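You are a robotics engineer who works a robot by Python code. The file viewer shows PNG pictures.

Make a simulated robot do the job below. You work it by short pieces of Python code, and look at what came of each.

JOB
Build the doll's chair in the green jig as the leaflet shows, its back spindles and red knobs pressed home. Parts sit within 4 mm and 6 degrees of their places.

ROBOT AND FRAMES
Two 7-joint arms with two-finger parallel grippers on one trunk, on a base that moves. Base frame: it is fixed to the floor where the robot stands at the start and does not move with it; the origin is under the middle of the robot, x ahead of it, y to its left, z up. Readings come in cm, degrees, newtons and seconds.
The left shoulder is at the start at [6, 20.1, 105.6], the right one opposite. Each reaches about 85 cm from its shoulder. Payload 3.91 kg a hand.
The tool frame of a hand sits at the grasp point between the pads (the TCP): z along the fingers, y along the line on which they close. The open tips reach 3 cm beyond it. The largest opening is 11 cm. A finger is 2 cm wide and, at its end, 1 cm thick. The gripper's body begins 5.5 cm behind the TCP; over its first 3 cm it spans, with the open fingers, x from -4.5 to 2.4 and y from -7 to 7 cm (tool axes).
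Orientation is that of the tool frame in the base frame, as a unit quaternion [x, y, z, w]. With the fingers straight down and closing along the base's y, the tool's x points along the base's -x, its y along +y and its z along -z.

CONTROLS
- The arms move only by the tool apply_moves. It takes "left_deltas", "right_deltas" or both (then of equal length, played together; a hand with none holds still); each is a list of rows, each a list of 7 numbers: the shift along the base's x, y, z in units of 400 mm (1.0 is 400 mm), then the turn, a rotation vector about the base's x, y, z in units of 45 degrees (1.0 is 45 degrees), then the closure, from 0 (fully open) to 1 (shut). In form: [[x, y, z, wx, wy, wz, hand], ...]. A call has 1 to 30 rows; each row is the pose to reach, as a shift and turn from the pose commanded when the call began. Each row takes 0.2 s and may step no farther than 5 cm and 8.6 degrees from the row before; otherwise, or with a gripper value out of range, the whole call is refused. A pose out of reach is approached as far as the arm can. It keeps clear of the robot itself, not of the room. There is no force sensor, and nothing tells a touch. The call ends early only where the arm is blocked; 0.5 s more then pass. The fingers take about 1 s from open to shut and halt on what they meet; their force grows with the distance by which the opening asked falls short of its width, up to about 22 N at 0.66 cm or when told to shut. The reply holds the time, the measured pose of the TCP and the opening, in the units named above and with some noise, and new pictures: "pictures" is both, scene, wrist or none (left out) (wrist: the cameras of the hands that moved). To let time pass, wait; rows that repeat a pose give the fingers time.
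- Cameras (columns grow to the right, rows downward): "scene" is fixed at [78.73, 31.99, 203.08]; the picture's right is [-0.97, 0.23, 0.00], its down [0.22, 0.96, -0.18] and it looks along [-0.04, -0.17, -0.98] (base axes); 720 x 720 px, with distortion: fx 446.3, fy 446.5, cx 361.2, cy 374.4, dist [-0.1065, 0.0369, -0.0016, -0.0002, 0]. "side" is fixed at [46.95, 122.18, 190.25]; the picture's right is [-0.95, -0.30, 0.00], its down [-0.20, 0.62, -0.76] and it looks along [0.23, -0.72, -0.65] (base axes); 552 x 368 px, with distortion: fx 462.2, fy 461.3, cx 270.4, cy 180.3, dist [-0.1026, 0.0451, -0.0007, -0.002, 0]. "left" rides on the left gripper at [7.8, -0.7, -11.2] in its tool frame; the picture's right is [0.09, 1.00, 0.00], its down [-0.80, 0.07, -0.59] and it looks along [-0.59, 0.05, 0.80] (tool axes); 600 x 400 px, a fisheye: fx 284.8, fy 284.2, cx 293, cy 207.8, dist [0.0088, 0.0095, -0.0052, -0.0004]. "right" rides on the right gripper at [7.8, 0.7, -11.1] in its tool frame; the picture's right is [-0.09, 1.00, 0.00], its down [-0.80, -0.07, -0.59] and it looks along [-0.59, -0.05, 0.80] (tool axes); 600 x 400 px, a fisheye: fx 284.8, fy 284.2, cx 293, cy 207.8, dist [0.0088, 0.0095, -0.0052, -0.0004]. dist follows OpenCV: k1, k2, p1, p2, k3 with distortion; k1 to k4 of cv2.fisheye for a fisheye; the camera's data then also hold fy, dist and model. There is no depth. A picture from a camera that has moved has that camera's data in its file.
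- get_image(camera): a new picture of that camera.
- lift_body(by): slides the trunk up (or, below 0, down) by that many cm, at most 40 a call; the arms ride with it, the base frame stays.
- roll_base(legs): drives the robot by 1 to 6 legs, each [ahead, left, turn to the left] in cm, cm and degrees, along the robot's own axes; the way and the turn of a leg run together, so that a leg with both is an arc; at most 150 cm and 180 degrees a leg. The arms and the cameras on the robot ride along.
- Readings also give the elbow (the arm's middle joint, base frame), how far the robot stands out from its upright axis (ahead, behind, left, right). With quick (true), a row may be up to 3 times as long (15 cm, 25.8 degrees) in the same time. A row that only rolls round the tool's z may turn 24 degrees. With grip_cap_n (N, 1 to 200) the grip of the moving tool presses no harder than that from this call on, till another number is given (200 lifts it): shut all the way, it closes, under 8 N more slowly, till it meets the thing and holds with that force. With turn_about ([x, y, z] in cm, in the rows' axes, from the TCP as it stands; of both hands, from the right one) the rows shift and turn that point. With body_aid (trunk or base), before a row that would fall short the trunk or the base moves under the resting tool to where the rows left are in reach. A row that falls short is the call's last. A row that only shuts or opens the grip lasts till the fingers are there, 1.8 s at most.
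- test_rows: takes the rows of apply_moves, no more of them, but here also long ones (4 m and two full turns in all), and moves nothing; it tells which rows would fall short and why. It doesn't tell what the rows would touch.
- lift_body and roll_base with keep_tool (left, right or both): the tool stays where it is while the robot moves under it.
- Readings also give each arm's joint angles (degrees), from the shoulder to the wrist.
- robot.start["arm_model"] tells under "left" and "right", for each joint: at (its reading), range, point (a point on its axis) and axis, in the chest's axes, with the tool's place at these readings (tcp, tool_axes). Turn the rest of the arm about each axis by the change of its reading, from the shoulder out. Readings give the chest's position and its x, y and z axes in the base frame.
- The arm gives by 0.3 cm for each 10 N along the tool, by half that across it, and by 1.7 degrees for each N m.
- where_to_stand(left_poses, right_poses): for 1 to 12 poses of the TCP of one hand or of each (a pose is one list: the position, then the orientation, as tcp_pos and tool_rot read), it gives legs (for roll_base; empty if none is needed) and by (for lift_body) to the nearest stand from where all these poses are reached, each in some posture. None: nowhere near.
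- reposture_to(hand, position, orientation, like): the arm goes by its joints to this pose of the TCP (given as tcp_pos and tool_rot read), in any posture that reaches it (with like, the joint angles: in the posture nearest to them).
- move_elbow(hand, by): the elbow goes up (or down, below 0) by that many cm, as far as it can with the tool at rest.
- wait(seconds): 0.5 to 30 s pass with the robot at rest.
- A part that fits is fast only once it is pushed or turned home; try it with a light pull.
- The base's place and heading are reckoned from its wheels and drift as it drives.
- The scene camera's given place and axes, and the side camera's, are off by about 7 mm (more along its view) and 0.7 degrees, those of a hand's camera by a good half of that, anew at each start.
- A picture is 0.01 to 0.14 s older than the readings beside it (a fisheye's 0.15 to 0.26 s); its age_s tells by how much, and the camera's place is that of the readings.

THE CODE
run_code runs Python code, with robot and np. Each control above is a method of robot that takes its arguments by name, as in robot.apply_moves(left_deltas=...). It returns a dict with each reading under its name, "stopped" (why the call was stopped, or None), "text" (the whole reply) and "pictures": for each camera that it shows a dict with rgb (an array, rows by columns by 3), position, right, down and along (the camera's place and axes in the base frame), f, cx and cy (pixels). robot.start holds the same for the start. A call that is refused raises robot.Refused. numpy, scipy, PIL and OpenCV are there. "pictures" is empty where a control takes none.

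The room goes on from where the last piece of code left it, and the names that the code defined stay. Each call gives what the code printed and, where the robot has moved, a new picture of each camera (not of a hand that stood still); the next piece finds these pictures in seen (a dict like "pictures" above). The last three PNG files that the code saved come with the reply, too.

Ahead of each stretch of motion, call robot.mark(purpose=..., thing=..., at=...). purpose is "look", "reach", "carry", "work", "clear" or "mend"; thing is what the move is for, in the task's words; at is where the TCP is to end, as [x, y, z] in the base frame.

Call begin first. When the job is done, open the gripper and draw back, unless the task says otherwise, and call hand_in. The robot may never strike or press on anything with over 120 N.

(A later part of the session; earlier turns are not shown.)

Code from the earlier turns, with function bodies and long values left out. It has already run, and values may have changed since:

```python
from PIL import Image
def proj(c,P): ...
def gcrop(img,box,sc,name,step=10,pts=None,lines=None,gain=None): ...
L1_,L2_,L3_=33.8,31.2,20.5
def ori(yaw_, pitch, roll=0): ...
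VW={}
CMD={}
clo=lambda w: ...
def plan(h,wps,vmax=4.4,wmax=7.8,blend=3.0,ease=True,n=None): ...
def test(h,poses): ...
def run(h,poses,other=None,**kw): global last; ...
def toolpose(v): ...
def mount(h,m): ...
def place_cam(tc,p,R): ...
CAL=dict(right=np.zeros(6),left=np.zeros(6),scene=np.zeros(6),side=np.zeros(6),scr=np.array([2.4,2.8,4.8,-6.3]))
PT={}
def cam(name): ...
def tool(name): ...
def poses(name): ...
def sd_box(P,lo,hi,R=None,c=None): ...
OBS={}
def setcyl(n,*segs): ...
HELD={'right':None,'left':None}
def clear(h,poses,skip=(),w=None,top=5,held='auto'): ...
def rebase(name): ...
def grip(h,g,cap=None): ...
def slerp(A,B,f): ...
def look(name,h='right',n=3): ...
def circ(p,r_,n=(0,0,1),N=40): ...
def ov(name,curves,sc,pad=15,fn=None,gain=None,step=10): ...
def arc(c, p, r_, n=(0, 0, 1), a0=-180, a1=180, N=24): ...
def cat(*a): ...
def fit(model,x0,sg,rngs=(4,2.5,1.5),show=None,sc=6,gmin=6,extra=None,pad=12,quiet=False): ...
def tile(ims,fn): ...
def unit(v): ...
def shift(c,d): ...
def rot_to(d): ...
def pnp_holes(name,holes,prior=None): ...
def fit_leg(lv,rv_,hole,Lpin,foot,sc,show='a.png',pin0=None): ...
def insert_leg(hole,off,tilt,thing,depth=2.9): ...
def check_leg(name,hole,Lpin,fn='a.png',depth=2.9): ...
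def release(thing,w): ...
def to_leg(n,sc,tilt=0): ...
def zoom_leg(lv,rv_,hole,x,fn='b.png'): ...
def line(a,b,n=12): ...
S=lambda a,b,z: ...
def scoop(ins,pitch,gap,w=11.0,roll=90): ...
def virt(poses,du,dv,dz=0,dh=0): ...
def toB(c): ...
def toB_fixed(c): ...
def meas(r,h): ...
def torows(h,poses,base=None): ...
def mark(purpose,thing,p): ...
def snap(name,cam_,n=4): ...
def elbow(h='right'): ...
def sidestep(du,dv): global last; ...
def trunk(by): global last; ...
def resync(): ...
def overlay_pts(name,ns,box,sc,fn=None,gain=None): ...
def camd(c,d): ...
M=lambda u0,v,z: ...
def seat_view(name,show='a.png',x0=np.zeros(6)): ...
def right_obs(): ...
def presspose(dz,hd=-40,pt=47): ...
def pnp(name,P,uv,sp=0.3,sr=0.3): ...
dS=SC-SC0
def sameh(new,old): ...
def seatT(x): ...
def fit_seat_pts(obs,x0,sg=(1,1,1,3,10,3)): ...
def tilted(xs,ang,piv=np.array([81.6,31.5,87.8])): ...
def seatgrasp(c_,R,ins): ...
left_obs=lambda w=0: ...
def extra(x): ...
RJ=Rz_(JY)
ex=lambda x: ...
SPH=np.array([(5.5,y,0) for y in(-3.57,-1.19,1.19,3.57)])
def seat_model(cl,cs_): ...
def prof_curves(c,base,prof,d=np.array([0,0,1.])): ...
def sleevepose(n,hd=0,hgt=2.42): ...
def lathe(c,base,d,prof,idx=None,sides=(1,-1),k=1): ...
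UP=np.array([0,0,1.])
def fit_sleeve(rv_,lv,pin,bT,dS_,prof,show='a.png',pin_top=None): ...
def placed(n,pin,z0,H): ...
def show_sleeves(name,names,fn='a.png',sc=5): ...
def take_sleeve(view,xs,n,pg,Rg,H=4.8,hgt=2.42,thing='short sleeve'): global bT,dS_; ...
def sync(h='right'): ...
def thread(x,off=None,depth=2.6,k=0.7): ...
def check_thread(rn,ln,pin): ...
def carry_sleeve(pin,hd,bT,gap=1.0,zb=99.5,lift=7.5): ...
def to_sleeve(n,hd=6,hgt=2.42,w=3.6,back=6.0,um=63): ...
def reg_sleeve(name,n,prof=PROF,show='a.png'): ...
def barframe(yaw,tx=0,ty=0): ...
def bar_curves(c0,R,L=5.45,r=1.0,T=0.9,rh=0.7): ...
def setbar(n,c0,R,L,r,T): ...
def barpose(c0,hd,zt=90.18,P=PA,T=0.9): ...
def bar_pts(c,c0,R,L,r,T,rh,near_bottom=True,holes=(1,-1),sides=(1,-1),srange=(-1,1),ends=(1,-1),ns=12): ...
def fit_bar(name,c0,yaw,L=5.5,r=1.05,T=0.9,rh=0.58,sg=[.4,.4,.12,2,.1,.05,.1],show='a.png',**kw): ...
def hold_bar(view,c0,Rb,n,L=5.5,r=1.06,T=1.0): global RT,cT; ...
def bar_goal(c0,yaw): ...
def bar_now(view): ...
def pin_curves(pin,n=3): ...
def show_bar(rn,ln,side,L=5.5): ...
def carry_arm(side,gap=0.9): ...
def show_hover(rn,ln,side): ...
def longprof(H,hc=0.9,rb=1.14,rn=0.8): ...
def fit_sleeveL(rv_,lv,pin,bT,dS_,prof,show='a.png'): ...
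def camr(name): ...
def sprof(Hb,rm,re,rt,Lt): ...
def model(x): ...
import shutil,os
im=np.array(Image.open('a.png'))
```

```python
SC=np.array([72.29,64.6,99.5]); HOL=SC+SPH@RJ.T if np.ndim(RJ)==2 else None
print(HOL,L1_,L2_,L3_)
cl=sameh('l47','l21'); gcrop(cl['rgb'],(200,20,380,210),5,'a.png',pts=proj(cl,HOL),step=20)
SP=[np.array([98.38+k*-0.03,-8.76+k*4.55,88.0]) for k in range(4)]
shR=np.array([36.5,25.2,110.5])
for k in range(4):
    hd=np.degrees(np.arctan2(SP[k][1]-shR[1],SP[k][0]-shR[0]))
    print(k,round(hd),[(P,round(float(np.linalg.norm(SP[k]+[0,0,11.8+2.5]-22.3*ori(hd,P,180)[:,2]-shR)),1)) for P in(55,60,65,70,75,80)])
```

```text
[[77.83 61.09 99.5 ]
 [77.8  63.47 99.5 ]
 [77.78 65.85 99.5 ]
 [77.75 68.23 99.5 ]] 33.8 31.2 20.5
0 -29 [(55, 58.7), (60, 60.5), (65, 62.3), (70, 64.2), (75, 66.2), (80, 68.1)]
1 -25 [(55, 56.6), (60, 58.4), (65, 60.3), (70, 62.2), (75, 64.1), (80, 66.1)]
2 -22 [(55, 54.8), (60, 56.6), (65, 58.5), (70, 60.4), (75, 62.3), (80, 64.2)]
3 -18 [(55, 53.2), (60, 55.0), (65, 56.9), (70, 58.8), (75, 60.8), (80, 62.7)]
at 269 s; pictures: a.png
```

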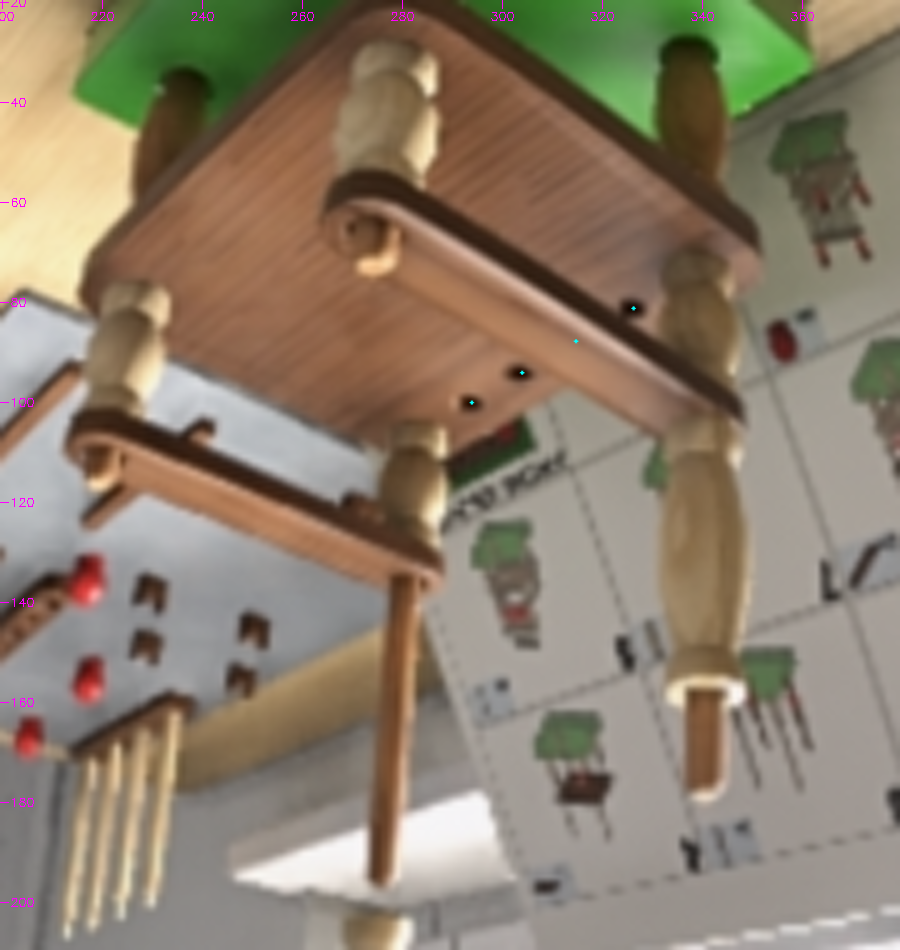

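```python
HB=13.25; LT=1.27
for k in range(4): setcyl('sp%d'%k,(SP[k],SP[k]+[0,0,HB],0.5),(SP[k],SP[k]+[0,0,HB+LT],0.26))
OBS['holder']=lambda P:sd_box(P,(96.9,-11,86.7),(99.9,7.2,88.0))
for n in('t1','t2','t3','t4','t5'): OBS.pop(n,None)
setcyl('stubs',*[((72.25,v,86.7),(72.25,v,88.8),0.45) for v in(18.7,13.72,8.75,3.74,-1.32,-6.3)])
for s in 'LR': P=PT['pB'+s]; setcyl('lB'+s,(np.r_[P[:2],105.3],np.r_[P[:2],112.85],0.98),(np.r_[P[:2],107.5],np.r_[P[:2],110.6],1.15))
SPG={0:(-29,63,11.8,0.8),1:(-25,68,11.8,1.1),2:(-22,73,12.0,1.4),3:(-18,78,12.7,2.2)}
def spinpose(k,base=None):
    hd,P,hc,s=SPG[k]; R=ori(hd,P,180); b=SP[k] if base is None else base
    return b+[0,0,hc]-(3-s)*R[:,2],R
sync(); sync('left')
p0,R0_,g=CMD['right']; hz=unit(R0_[:,2]*[1,1,0]); pg,Rg=spinpose(0); ph=pg-2.2*Rg[:,2]+[0,0,2.2]
wps=[(p0-hz*3.5+[0,0,2],R0_),(p0-hz*6+[1,-4,3],ori(30,47,180)),((84,20,112),ori(-8,58,180)),(ph+[-3,2.5,2],ori(-27,63,180)),(ph,Rg,clo(2.6))]
ps=plan('right',wps,blend=2.5); clear('right',ps,w=3.6,top=7,held=None); print(test('right',ps+[(pg,Rg,clo(2.6)),(pg+[0,0,4],Rg,1)]))
pl,Rl,gl=CMD['left']; LOB=(np.array([64.5,66.3,113.4]),ori(-2,31,180))
pls=plan('left',[(pl+[-0.5,-5,-1],slerp(Rl,LOB[1],0.35)),LOB+(0.0,)],n=len(ps)); 
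OBS.pop('lefthand'); clear('left',pls,top=5,held=None); print(test('left',pls))
print(robot.test_rows(right_deltas=torows('right',ps),left_deltas=torows('left',pls))['text'])
c=place_cam(mount('left',CAL['left']),*LOB); print(c['position'],proj(c,np.vstack([HOL,HOL+[0,0,17],PT['pBL'],PT['pBR'],PT['pFL'],PT['pFR']])).round(0))
```

```text
sync [-0.08 -0.   -0.25] [ 0.15 -0.19  0.09]
sync [-0.2  -0.15 -0.01] [ 0.15 -0.03  0.06]
clear: [(('finger', 'lBR'), np.float64(0.64), 0), (('finger', 'p1'), np.float64(0.74), 17), (('finger', 'p2'), np.float64(0.84), 17), (('finger', 'sp1'), np.float64(1.08), 17), (('finger', 'legjBR'), np.float64(1.19), 0), (('finger', 'sp0'), np.float64(1.79), 17), (('finger', 'aR'), np.float64(2.36), 0)] rows 18
every row is in reach
clear: [(('finger', 'legjFL'), np.float64(4.8), 17), (('finger', 'legjFR'), np.float64(4.87), 17), (('finger', 'aL'), np.float64(5.7), 17), (('finger', 'aR'), np.float64(5.7), 17), (('finger', 'sFL'), np.float64(7.7), 17)] rows 18
every row is in reach
every row is in reach
[ 52.45  66.41 112.5 ] [[245.  44.]
 [269.  44.]
 [294.  46.]
 [319.  48.]
 [228. 221.]
 [254. 223.]
 [280. 225.]
 [306. 227.]
 [335. 217.]
 [201. 208.]
 [379.  73.]
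 [158.  64.]]
at 269 s; pictures: scene, side
```

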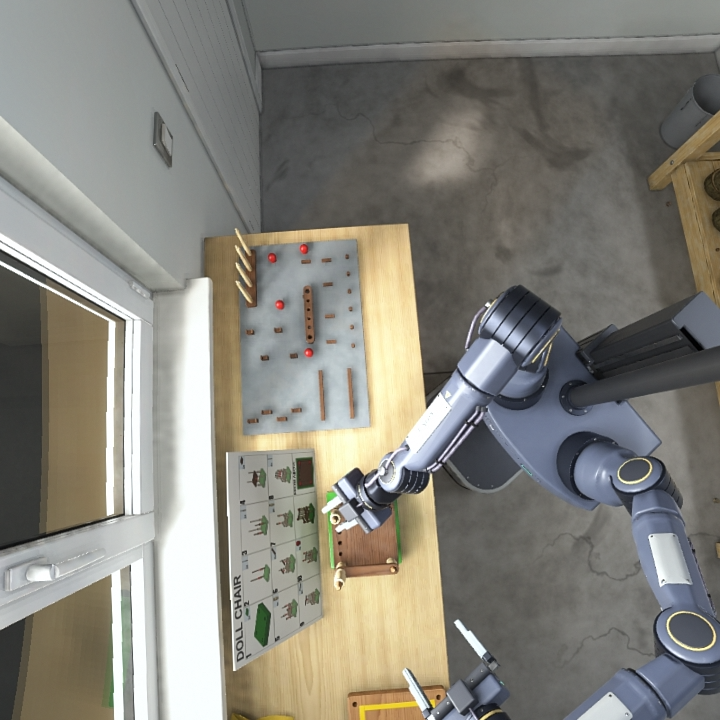

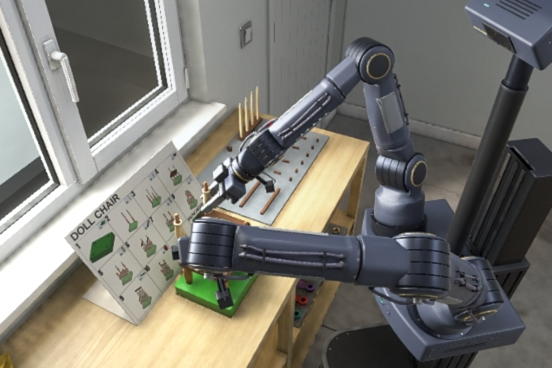

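```python
for n in('p1','p2','p3','p4'): OBS.pop(n,None)
ph=pg-2.2*Rg[:,2]+[0,0,2.5]
wps=[(p0-hz*3.5+[0,0,2],R0_),(p0-hz*6+[1,-4,3],ori(30,47,180)),((84,20,112),ori(-8,58,180)),(ph+[-3,2.5,2],ori(-27,63,180),clo(2.6)),(ph,Rg,clo(2.6))]
ps=plan('right',wps,blend=2.5)
pls=plan('left',[(pl+[-0.5,-5,-1],slerp(Rl,LOB[1],0.35)),LOB+(0.0,)],n=len(ps))
mark('reach','back spindle',pg); run('right',ps,other=pls); left_obs(11)
look('r77'); snap('l50','left',8); poses('l50')
def spin_curves(b,d=UP,c=None):
    pr=sprof(HB,0.52,0.42,0.25,LT); return [circ(b+h*d,r_,d) for h,r_ in(pr[0],pr[2],pr[4],pr[6])]
_=ov('r77',sum([spin_curves(b) for b in SP[:3]],[]),4,fn='a.png')
cl=cam('l50'); _=ov('l50',[circ(h,0.45) for h in HOL]+sum([pin_curves(n,1) for n in('BL','BR','FL','FR')],[]),4,fn='b.png')
```

```text
right t 274.2 tcp [ 96.84  -7.77 106.55] err [0.21 0.03 0.33] [-0.18 -0.07 -0.47] open 2.58 q [47.7, 42.2, -34.5, 39.4, 18.5, 57.0, -5.6] stopped None
left t 274.2 tcp [ 64.44  66.28 113.3 ] err [-0.06 -0.02 -0.1 ] [ 0.18  0.01 -0.13] open 10.98 q [-27.3, 25.6, -1.0, 109.4, 14.8, -3.7, -34.9] stopped None
r77 read-cmd [0.22 0.02 0.31] [-0.18 -0.07 -0.47] cam-cmd [0.08 0.19 0.27] [-0.23 -0.15 -0.42]
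l50 read-cmd [-0.05 -0.04 -0.09] [ 0.18  0.01 -0.13] cam-cmd [-0.24 -0.06  0.04] [ 0.23 -0.14  0.03]
at 275 s; pictures: scene, right, left, side, a.png, b.png
```

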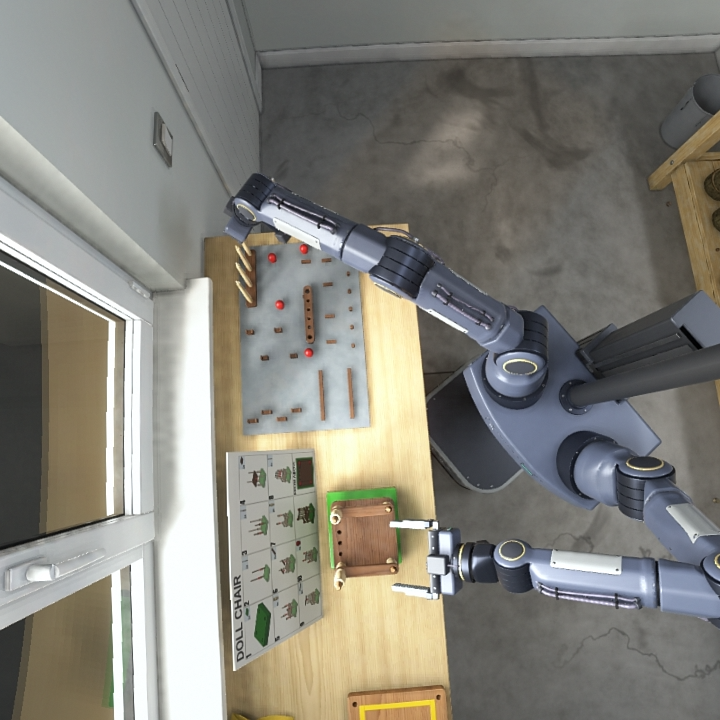

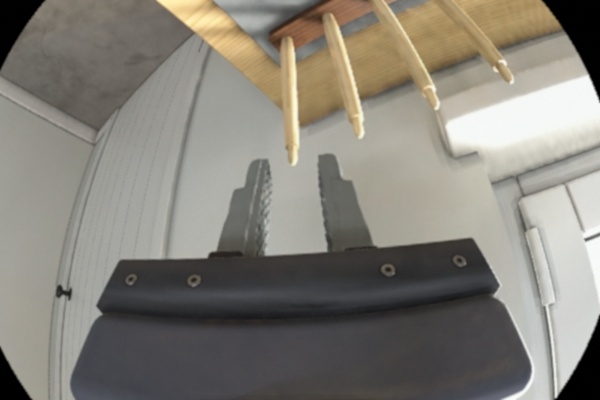

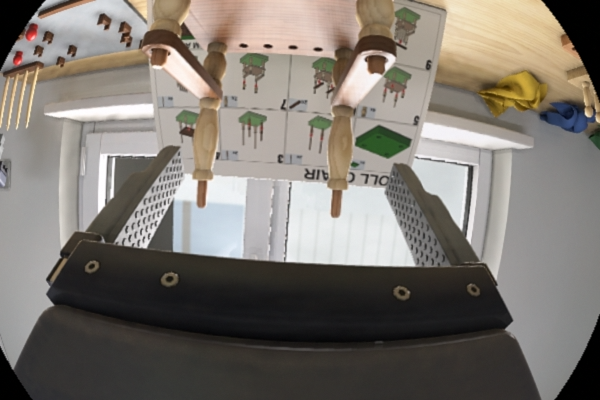

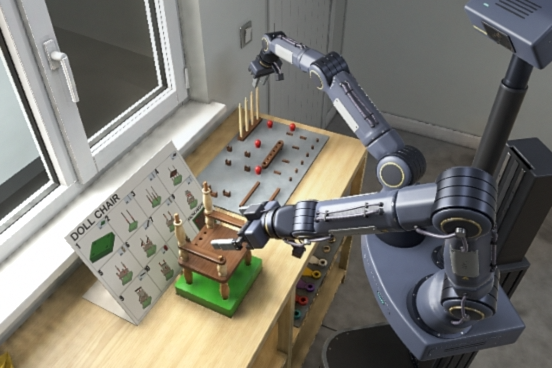

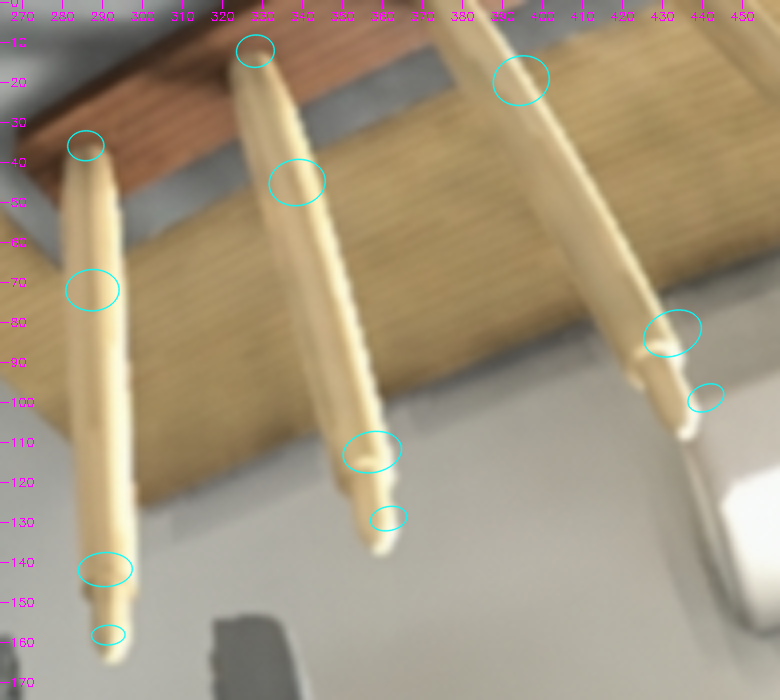

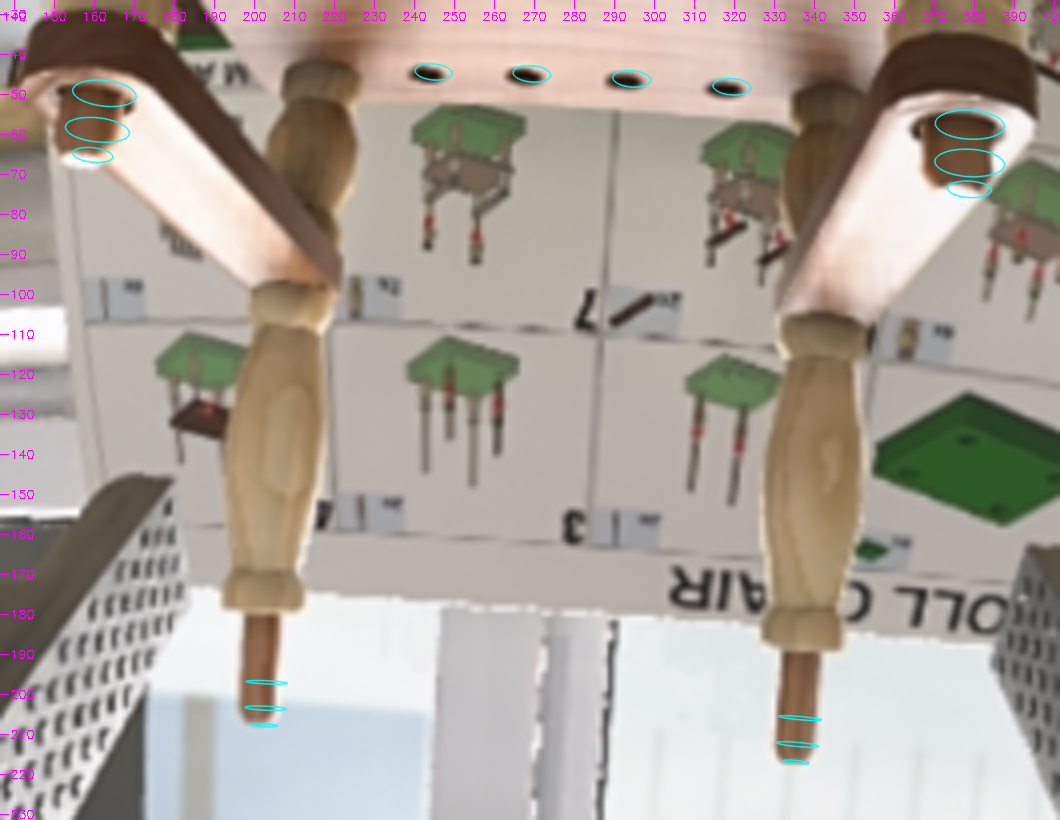

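```python
def model(x):
    u0,v0,du,dv,z0,Hb,rm,re,rt,Lt=x[:10]; pr=sprof(Hb,rm,re,rt,Lt); out=[]
    for j,(nm,ks,idx) in enumerate((('r77',[0,1,2,3],[0,1,2,3,5]),('r56',[3],[0,1,2,3,5]),('r62',[0,1],[0,1,2,3,5]))):
        c=camr(nm); L=[]
        if j: c=shift(c,x[7+3*j:10+3*j])
        for k in ks:
            b=np.array([u0+k*du,v0+k*dv,z0]); L.append(lathe(c,b,UP,pr,idx,k=2))
            L+=[arc(c,b+[0,0,Hb+Lt],rt*0.55,UP,140,220,3)]
            L.append(arc(c,b,re,UP,-40,40,3))
        out.append((c,cat(*L)))
    return out
xsp=fit(model,[98.72,-8.85,-0.02,4.5,88.05,13.3,0.57,0.46,0.28,1.3,0,0,0,0,0,0],[.3,.3,.05,.05,.2,.3,.02,.02,.02,.2]+[.2]*6,show='a.png',sc=4,rngs=(3,2,1.5))
im=np.array(Image.open('a.png')); Image.fromarray(im).save('c.png')
```

```text
fit [98.86 -9.01 -0.05  4.49 87.9   9.66  0.63  0.52  0.29  5.01  0.18 -0.1  -0.03  0.32 -0.1  -0.04] sd [0.07 0.04 0.01 0.02 0.13 0.5  0.01 0.02 0.01 0.49 0.1  0.15 0.07 0.08 0.08 0.07] [(78, 0.18), (25, 0.29), (45, 0.12)]
at 275 s; pictures: a.png, c.png
```

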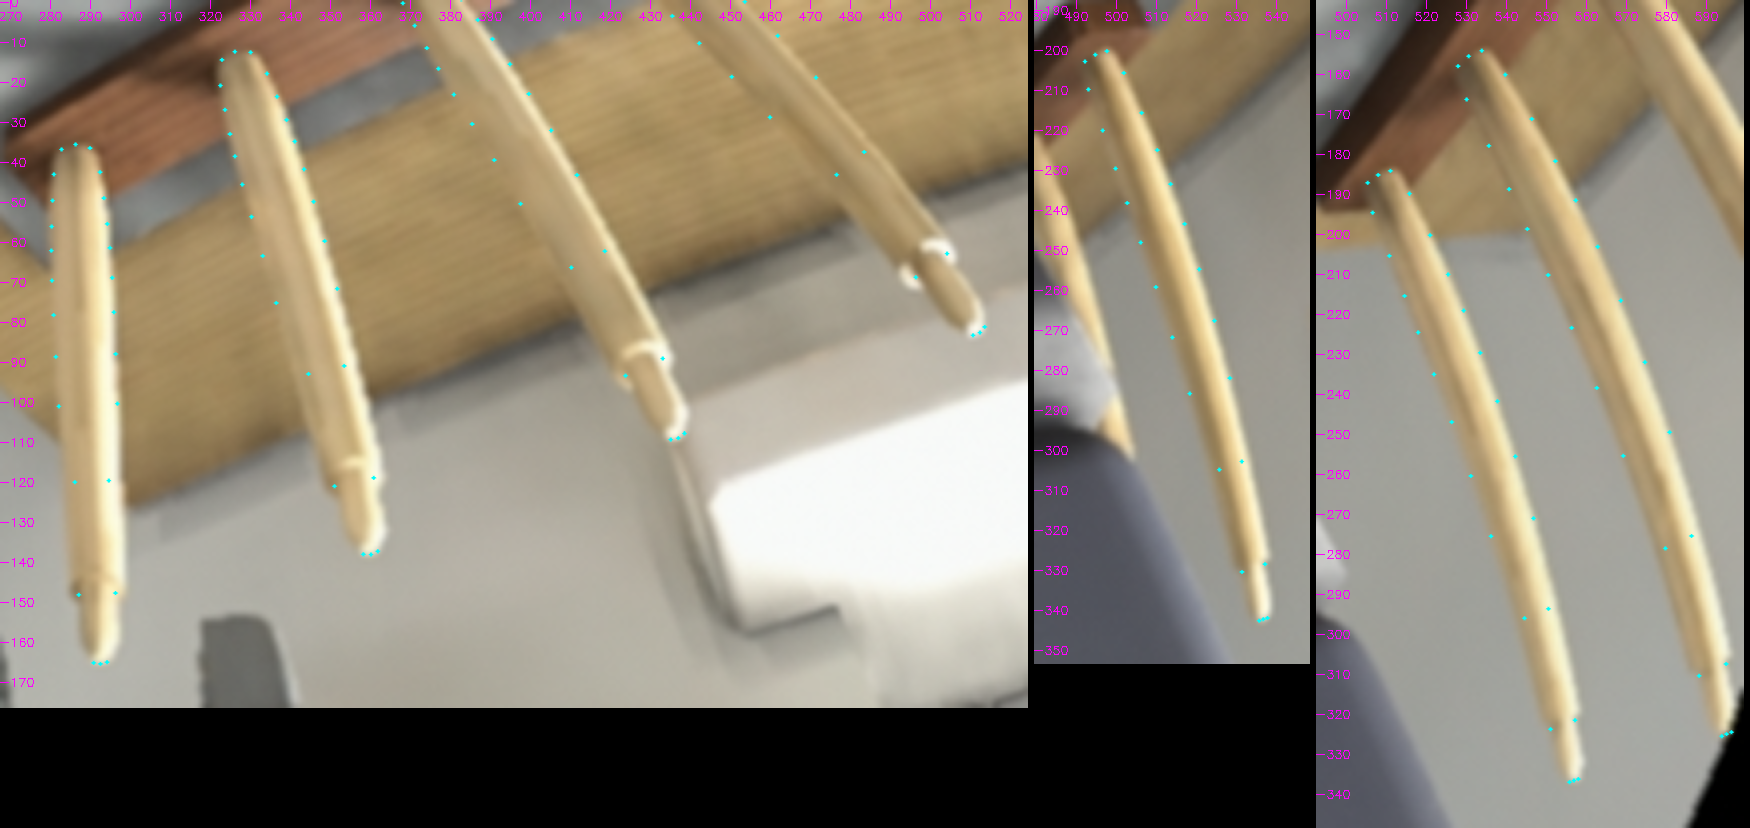

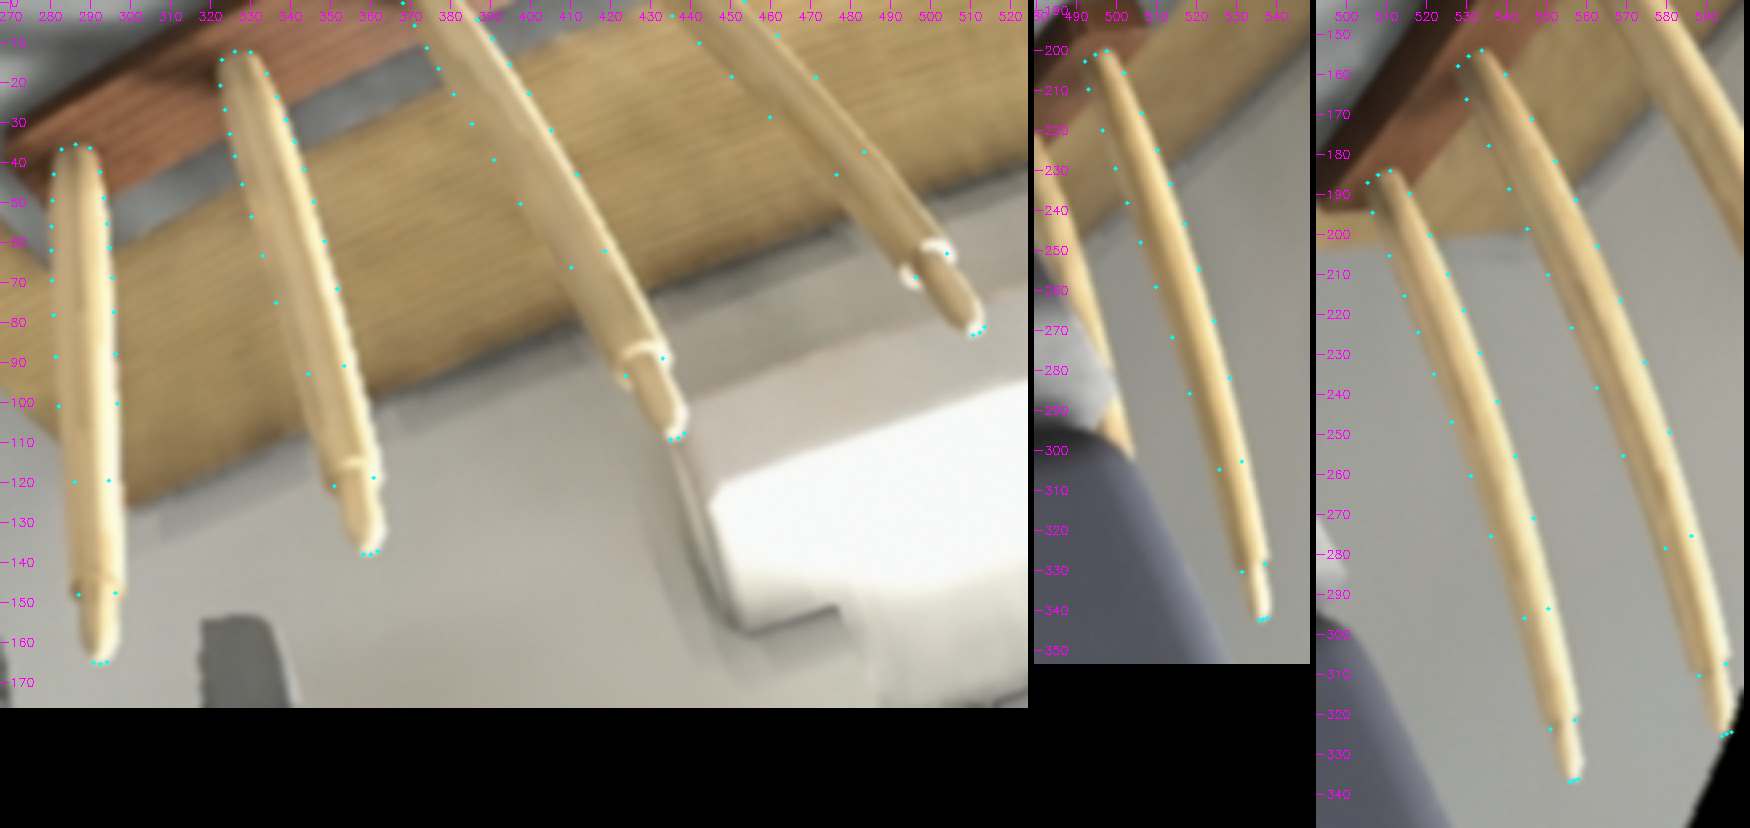

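```python
def sprof(Hb,rm,re,rt,Lt): return [(0,re+0.02),(0.2*Hb,rm-0.03),(0.4*Hb,rm),(0.7*Hb,(rm+re)/2+0.01),(Hb,re),(Hb+0.01,rt),(Hb+Lt-0.2,rt)]
_m=model
def model2(x):
    y=np.array(x); y[9]=1.3; return _m(y)
xsp=fit(model2,[98.86,-9.01,-0.05,4.49,87.9,13.35,0.62,0.46,0.28,1.3,0.18,-.1,0,0.3,-.1,0],[.3,.3,.05,.05,.2,.3,.02,.02,.02,.2]+[.2]*6,show='a.png',sc=4,rngs=(2,1.5))
SP=[np.array([xsp[0]+k*xsp[2],xsp[1]+k*xsp[3],xsp[4]]) for k in range(4)]; HB=xsp[5]; LT=1.3; SPR=sprof(HB,xsp[6],xsp[7],xsp[8],LT)
for k in range(4): setcyl('sp%d'%k,(SP[k],SP[k]+[0,0,HB],0.52),(SP[k],SP[k]+[0,0,HB+LT],0.28))
rebase('r77'); pg,Rg=spinpose(0)
ps=plan('right',[(pg+[0,0,2.0]-0.5*Rg[:,2],Rg),(pg,Rg)],vmax=2.2,blend=1); clear('right',ps,w=2.6,top=5,held=None); print(test('right',ps+[(pg+[0,0,4],Rg,1)]),SP)
```

```text
fit [98.81 -8.99 -0.05  4.48 87.87 13.42  0.63  0.45  0.3   1.3   0.17 -0.14 -0.01  0.32 -0.1  -0.03] sd [0.06 0.04 0.01 0.02 0.1  0.07 0.01 0.01 0.01 0.2  0.09 0.12 0.06 0.07 0.07 0.06] [(83, 0.23), (25, 0.33), (46, 0.2)]
clear: [(('finger', 'sp1'), np.float64(0.7), 3), (('finger', 'sp0'), np.float64(0.77), 2), (('body', 'sp2'), np.float64(3.61), 3), (('body', 'sp1'), np.float64(3.97), 3), (('body', 'sp0'), np.float64(4.98), 3)] rows 4
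every row is in reach [array([98.81, -8.99, 87.87]), array([98.77, -4.51, 87.87]), array([98.72, -0.03, 87.87]), array([98.67,  4.44, 87.87])]
at 275 s; pictures: scene, side, a.png
```

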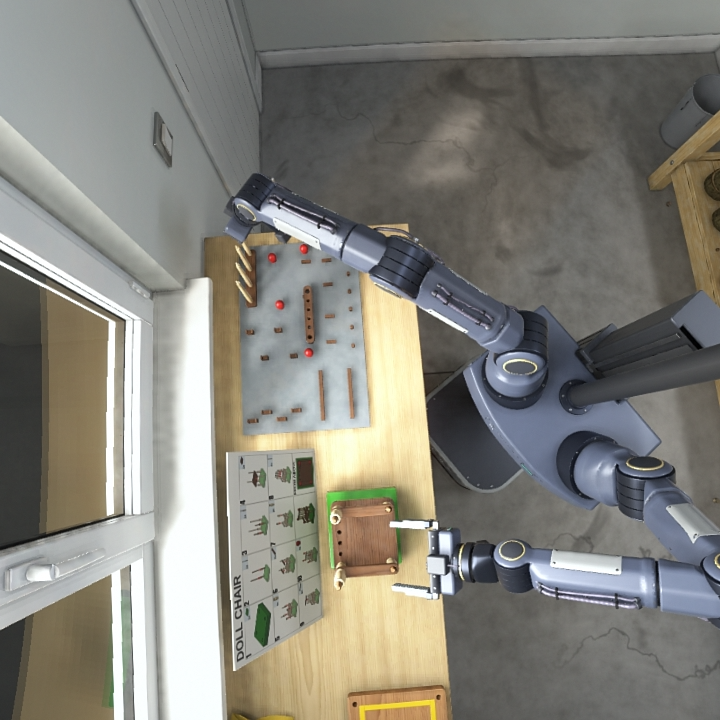

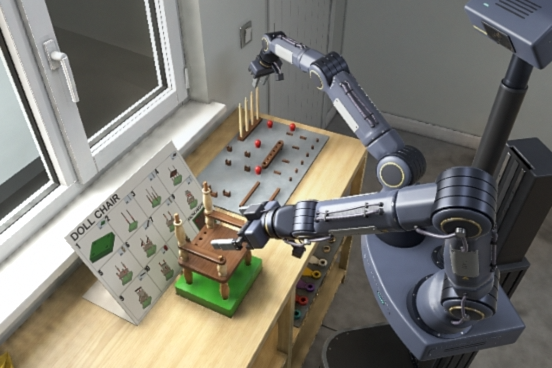

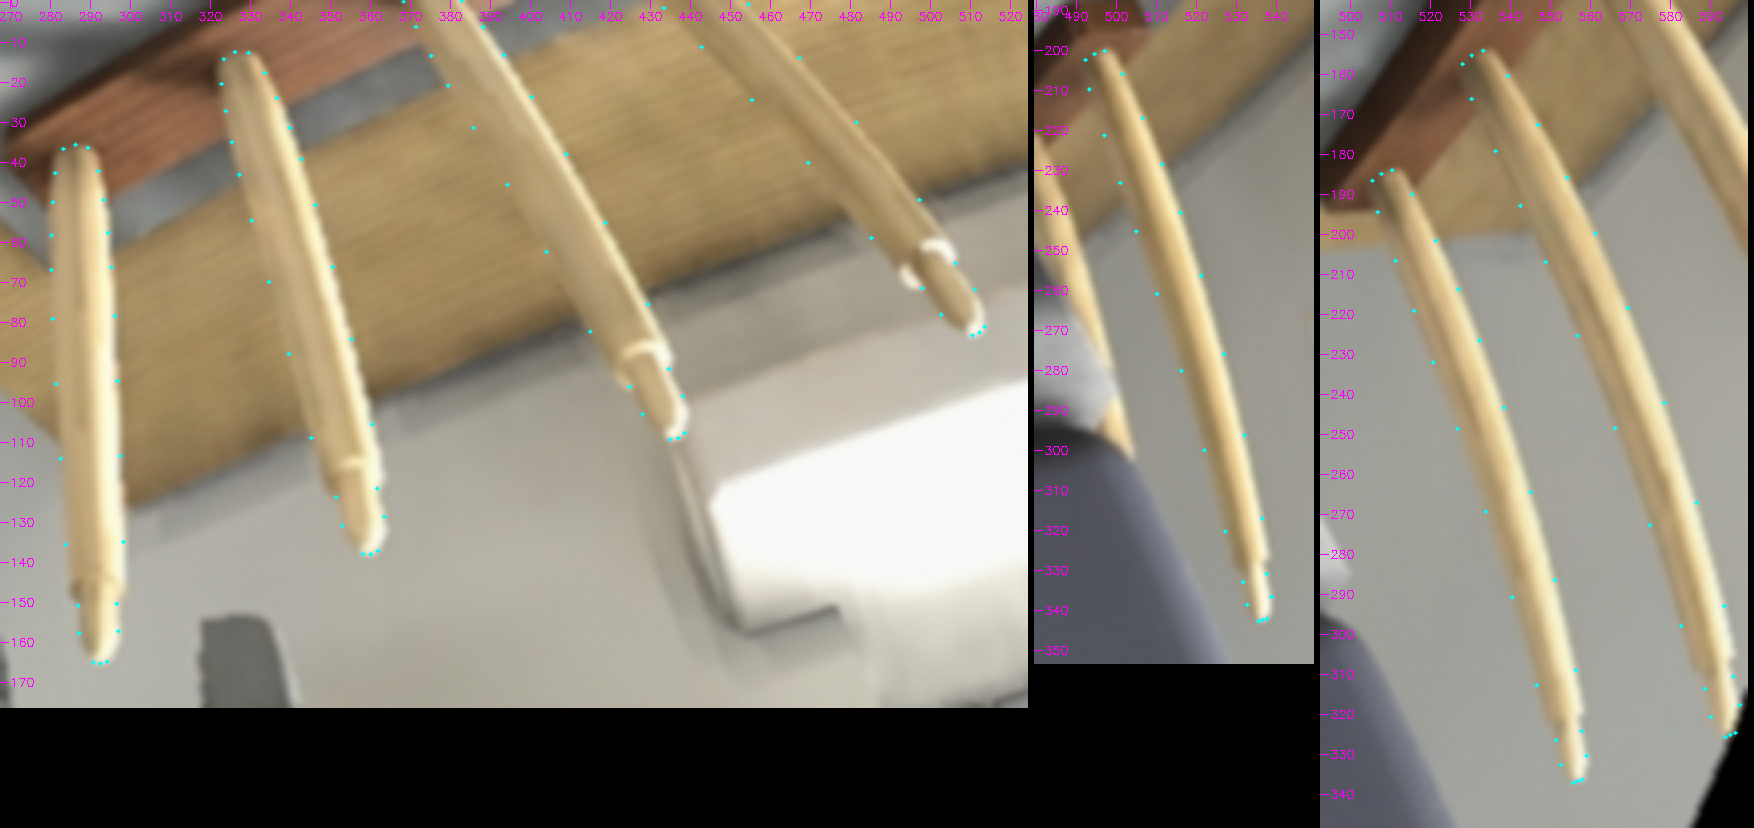

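```python
mark('reach','back spindle',pg); run('right',ps); grip('right',1.0); snap('r78','right'); poses('r78')
_=ov('r78',sum([spin_curves(b) for b in SP[:2]],[]),4,fn='a.png')
```

```text
right t 276.2 tcp [ 97.97  -8.76 101.41] err [ 0.03 -0.25 -0.22] [ 0.63  0.3  -0.04] open 2.58 q [51.5, 48.3, -32.2, 35.7, 20.4, 54.6, -6.7] stopped None
right t 276.9 tcp [ 97.95  -8.72 101.46] err [ 0.01 -0.22 -0.17] [0.11 0.28 0.08] open 0.84 q [51.2, 48.2, -32.4, 36.1, 20.1, 54.2, -6.6] stopped None
r78 read-cmd [ 0.01 -0.22 -0.17] [0.11 0.28 0.08] cam-cmd [-0.08 -0.14 -0.2 ] [0.12 0.21 0.11]
at 277 s; pictures: scene, right, side, a.png
```

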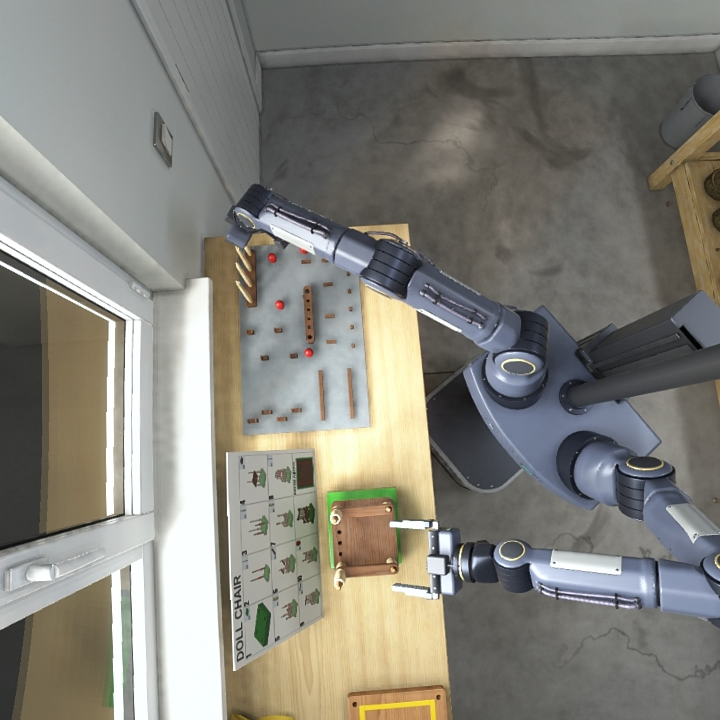

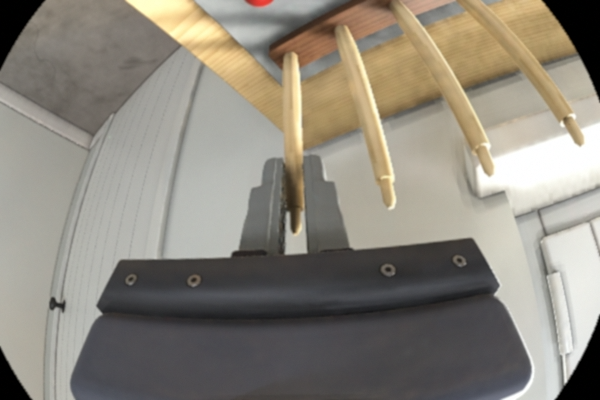

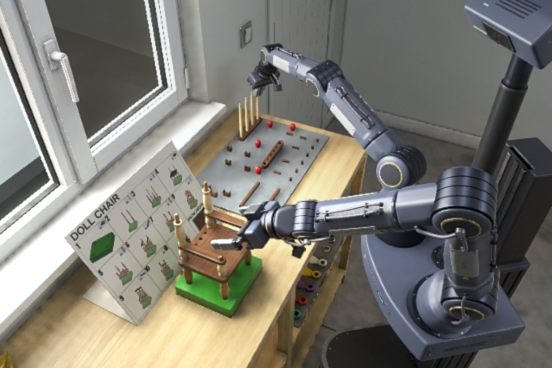

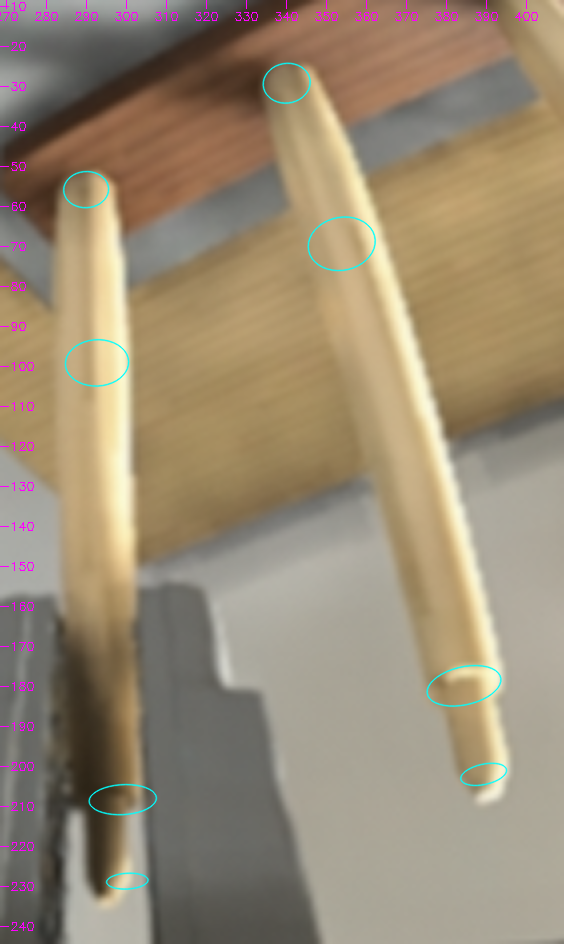

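```python
def hold_spin(view,k):
    global bS,dS
    p,R=tool(view); dS=R.T@UP; dS[1]=0; dS=unit(dS); bS=R.T@(SP[k]-p); bS[1]=0; OBS.pop('sp%d'%k,None)
    HELD['right']=(bS+np.arange(-0.7,HB+1.0,0.7)[:,None]*dS,0.55)
def spin_goal(b,hd):
    P=np.degrees(np.arcsin(-dS[2])); R=ori(hd,P,180); R=rot_to(R@dS)@R; return np.array(b)-R@bS,R
def carry_spin(j,hd,zs=101.6):
    ph,Rp=spin_goal(np.r_[HOL[j][:2],zs],hd); p0,R0g=CMD['right'][:2]; P=np.degrees(np.arcsin(-Rp[2,2])); h0=np.degrees(np.arctan2(R0g[1,2],R0g[0,2]))
    o=lambda f:ori(h0+f*(hd-h0),P,180)
    wps=[(p0+[0,0,4.2],R0g),(p0+[-7,3,9],o(0.08)),((85,28,ph[2]+1.5),o(0.55)),((83,55,ph[2]+2.5),o(0.95)),(ph+[4,-0.5,2],o(1)),(ph+[0.8,0,0.8],Rp),(ph,Rp)]
    ps=plan('right',wps,blend=1.8); clear('right',ps[1:],w=0.9,top=8); pe=ph+[0,0,99.45-zs]
    t=test('right',ps+[(pe-[0,0,1],Rp,1)]); print(t)
    sv=list(CMD['right']); CMD['right']=list(ps[-1]); clear('right',plan('right',[(pe-[0,0,0.5],Rp)]),w=0.9,top=6,held=None); CMD['right']=sv
    return ps,pe,t
print(rot_to(unit(np.array([0.1,0,1])))@unit(np.array([0.1,0,1])))
rebase('r78'); hold_spin('r78',0); print(bS,dS)
ps,pe,t=carry_spin(3,88); print(np.array([p for p,_,_ in ps[:4]])-CMD['right'][0])
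```

```text
[-0.  0.  1.]
[ 5.27  0.   12.55] [-0.45  0.   -0.89]
clear: [(('finger', 'lBL'), np.float64(0.26), 20), (('held', 'seatP'), np.float64(0.73), 20), (('held', 'lBL'), np.float64(0.81), 20), (('finger', 'legjBL'), np.float64(0.82), 20), (('held', 'sBL'), np.float64(0.92), 20), (('held', 'aL'), np.float64(0.95), 20), (('held', 'holder'), np.float64(1.34), 0), (('held', 'legjBL'), np.float64(1.55), 20)] rows 21
every row is in reach
clear: [(('finger', 'lBL'), np.float64(0.07), 1), (('finger', 'legjBL'), np.float64(0.82), 0), (('cam', 'legjBR'), np.float64(3.3), 1), (('body', 'legjBR'), np.float64(3.75), 1), (('body', 'legjBL'), np.float64(4.4), 1), (('finger', 'aL'), np.float64(4.53), 1)] rows 2
[[ 0.    0.    2.18]
 [-1.82  0.78  5.45]
 [-5.2   2.23  7.77]
 [-7.35  4.99  9.37]]
at 277 s; pictures: scene, side
```

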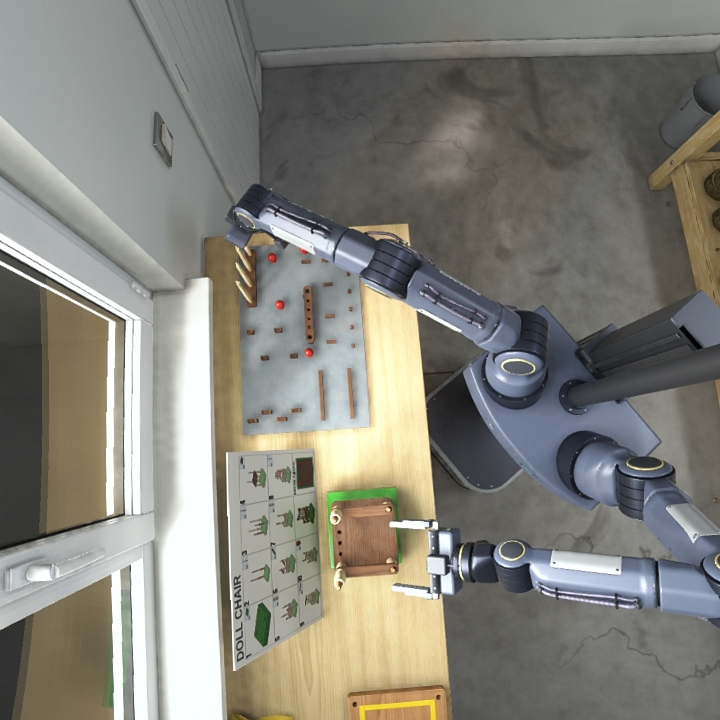

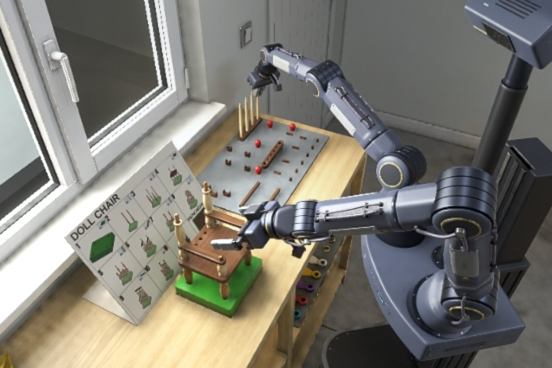

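```python
def carry_spin(j,hd,zs=101.6,dv=0.0):
    ph,Rp=spin_goal(np.r_[HOL[j][:2]+[0,dv],zs],hd); p0,R0g=CMD['right'][:2]; P=np.degrees(np.arcsin(-Rp[2,2])); h0=np.degrees(np.arctan2(R0g[1,2],R0g[0,2]))
    o=lambda f:ori(h0+f*(hd-h0),P,180)
    sv=list(CMD['right']); first=[(p0+[0,0,0.8],R0g,1.0),(p0+[0,0,2.6],R0g,1.0)]; CMD['right']=list(first[-1])
    wps=[(p0+[-0.5,0,5],R0g),(p0+[-7,3,9],o(0.08)),((85,28,ph[2]+1.5),o(0.55)),((83,55,ph[2]+2.5),o(0.95)),(ph+[4,-0.5,2],o(1)),(ph+[0.8,0,0.8],Rp),(ph,Rp)]
    ps=plan('right',wps,blend=1.8); clear('right',ps,w=0.9,top=8); pe=ph+[0,-dv,99.45-zs]
    CMD['right']=list(ps[-1]); clear('right',plan('right',[(pe-[0,0,0.3],Rp)]),w=0.9,top=6,held=None); CMD['right']=sv
    ps=first+ps; t=test('right',ps+[(pe-[0,0,1],Rp,1)]); print(t)
    return ps,pe,t
ps,pe,t=carry_spin(3,90,dv=-0.2)
if 'every row' in t:
    mark('carry','back spindle',pe); run('right',ps); look('r79'); snap('l51','left',6)
    p,R=tool('r79'); b=p+R@bS; d=R@dS; print(b,d)
    cur=spin_curves(b,d)+[circ(b-1.2*d,0.25,d)]+[circ(h,0.45) for h in HOL]+pin_curves('BL',1)
    tile([ov('r79',cur,4),ov('l51',cur,4)],'a.png')
```

```text
clear: [(('finger', 'lBL'), np.float64(0.47), 21), (('held', 'seatP'), np.float64(0.73), 21), (('held', 'lBL'), np.float64(1.01), 21), (('finger', 'legjBL'), np.float64(1.04), 21), (('held', 'sBL'), np.float64(1.12), 21), (('held', 'aL'), np.float64(1.15), 21), (('held', 'legjBL'), np.float64(1.75), 21), (('held', 'holder'), np.float64(2.17), 0)] rows 22
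clear: [(('finger', 'lBL'), np.float64(0.1), 1), (('finger', 'legjBL'), np.float64(0.84), 1), (('cam', 'legjBR'), np.float64(3.4), 1), (('body', 'legjBR'), np.float64(3.84), 1), (('body', 'legjBL'), np.float64(4.58), 1), (('finger', 'aL'), np.float64(4.73), 1)] rows 2
every row is in reach
right t 282.7 tcp [ 77.93  67.2  115.08] err [ 0.18  0.11 -0.1 ] [-0.01  0.38  0.04] open 0.84 q [-10.7, 42.5, 0.0, 54.7, -0.4, 67.5, -46.3] stopped None
r79 read-cmd [ 0.18  0.11 -0.09] [-0.01  0.38  0.04] cam-cmd [-0.01  0.22  0.08] [0.28 0.36 0.07]
[ 77.75  68.23 101.6 ] [ 0.01 -0.    1.  ]
at 283 s; pictures: scene, right, side, a.png
```

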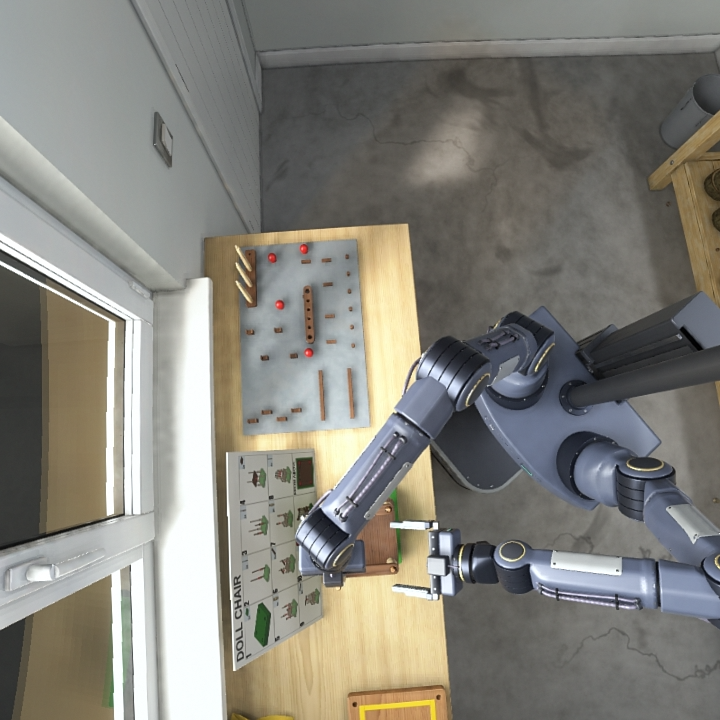

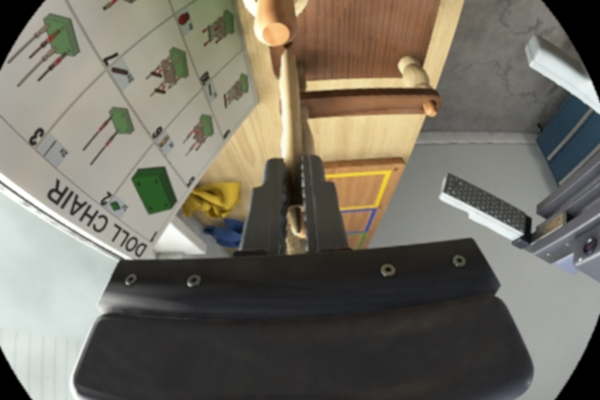

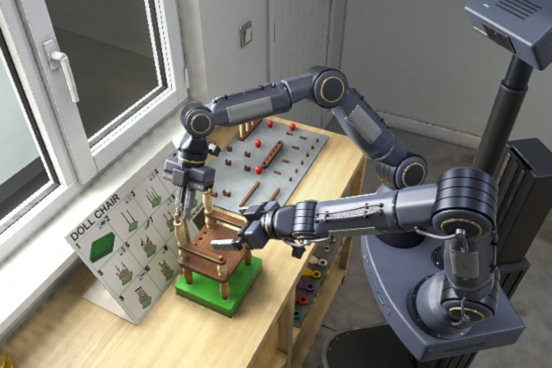

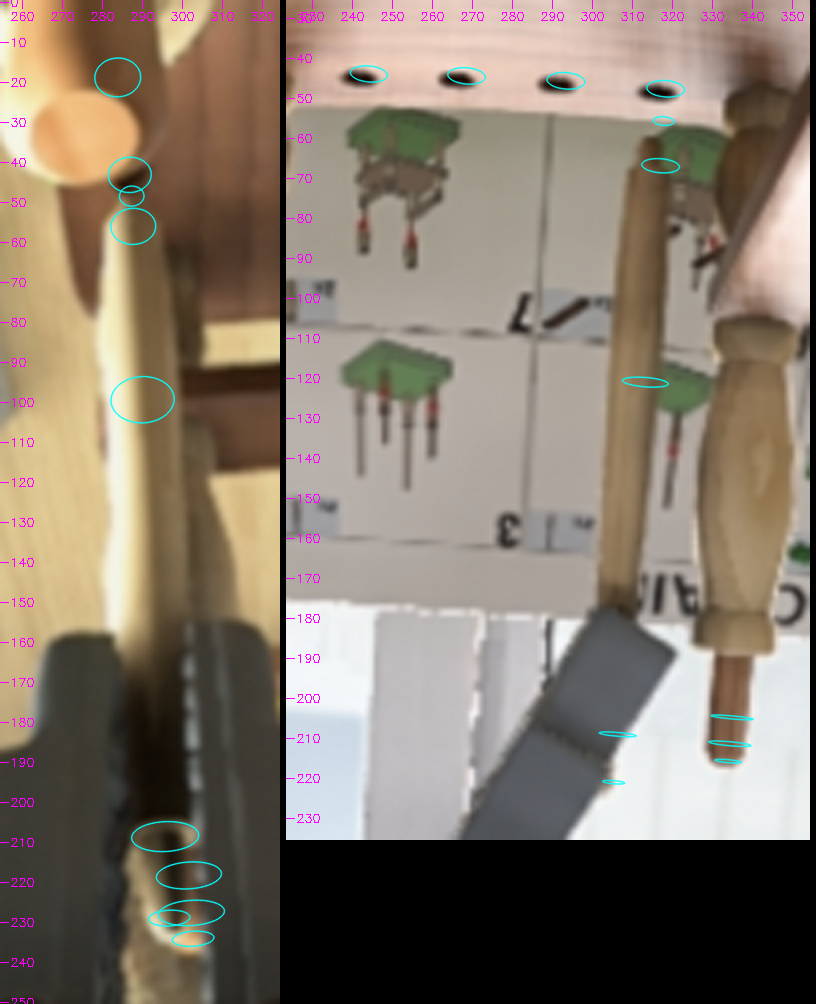

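```python
tile([gcrop(VW['r79']['rgb'],(265,28,310,90),14,None,gain=0.7),gcrop(VW['l51']['rgb'],(300,38,332,80),18,None,gain=0.8)],'a.png')
c=cam('r79'); print(proj(c,HOL), proj(c,np.array([PT['pBR'],PT['pFL'],PT['pBL'],b,b-0.85*d])))
gcrop(VW['r79']['rgb'],(400,50,450,125),8,'b.png',pts=proj(c,PT['pFL'][None]));
```

```text
[[276.83 -36.43]
 [280.56  -7.72]
 [283.94  18.9 ]
 [286.95  43.26]] [[271.43  30.92]
 [431.91 112.86]
 [302.78 234.22]
 [287.83  56.15]
 [287.54  50.7 ]]
at 283 s; pictures: a.png, b.png
```

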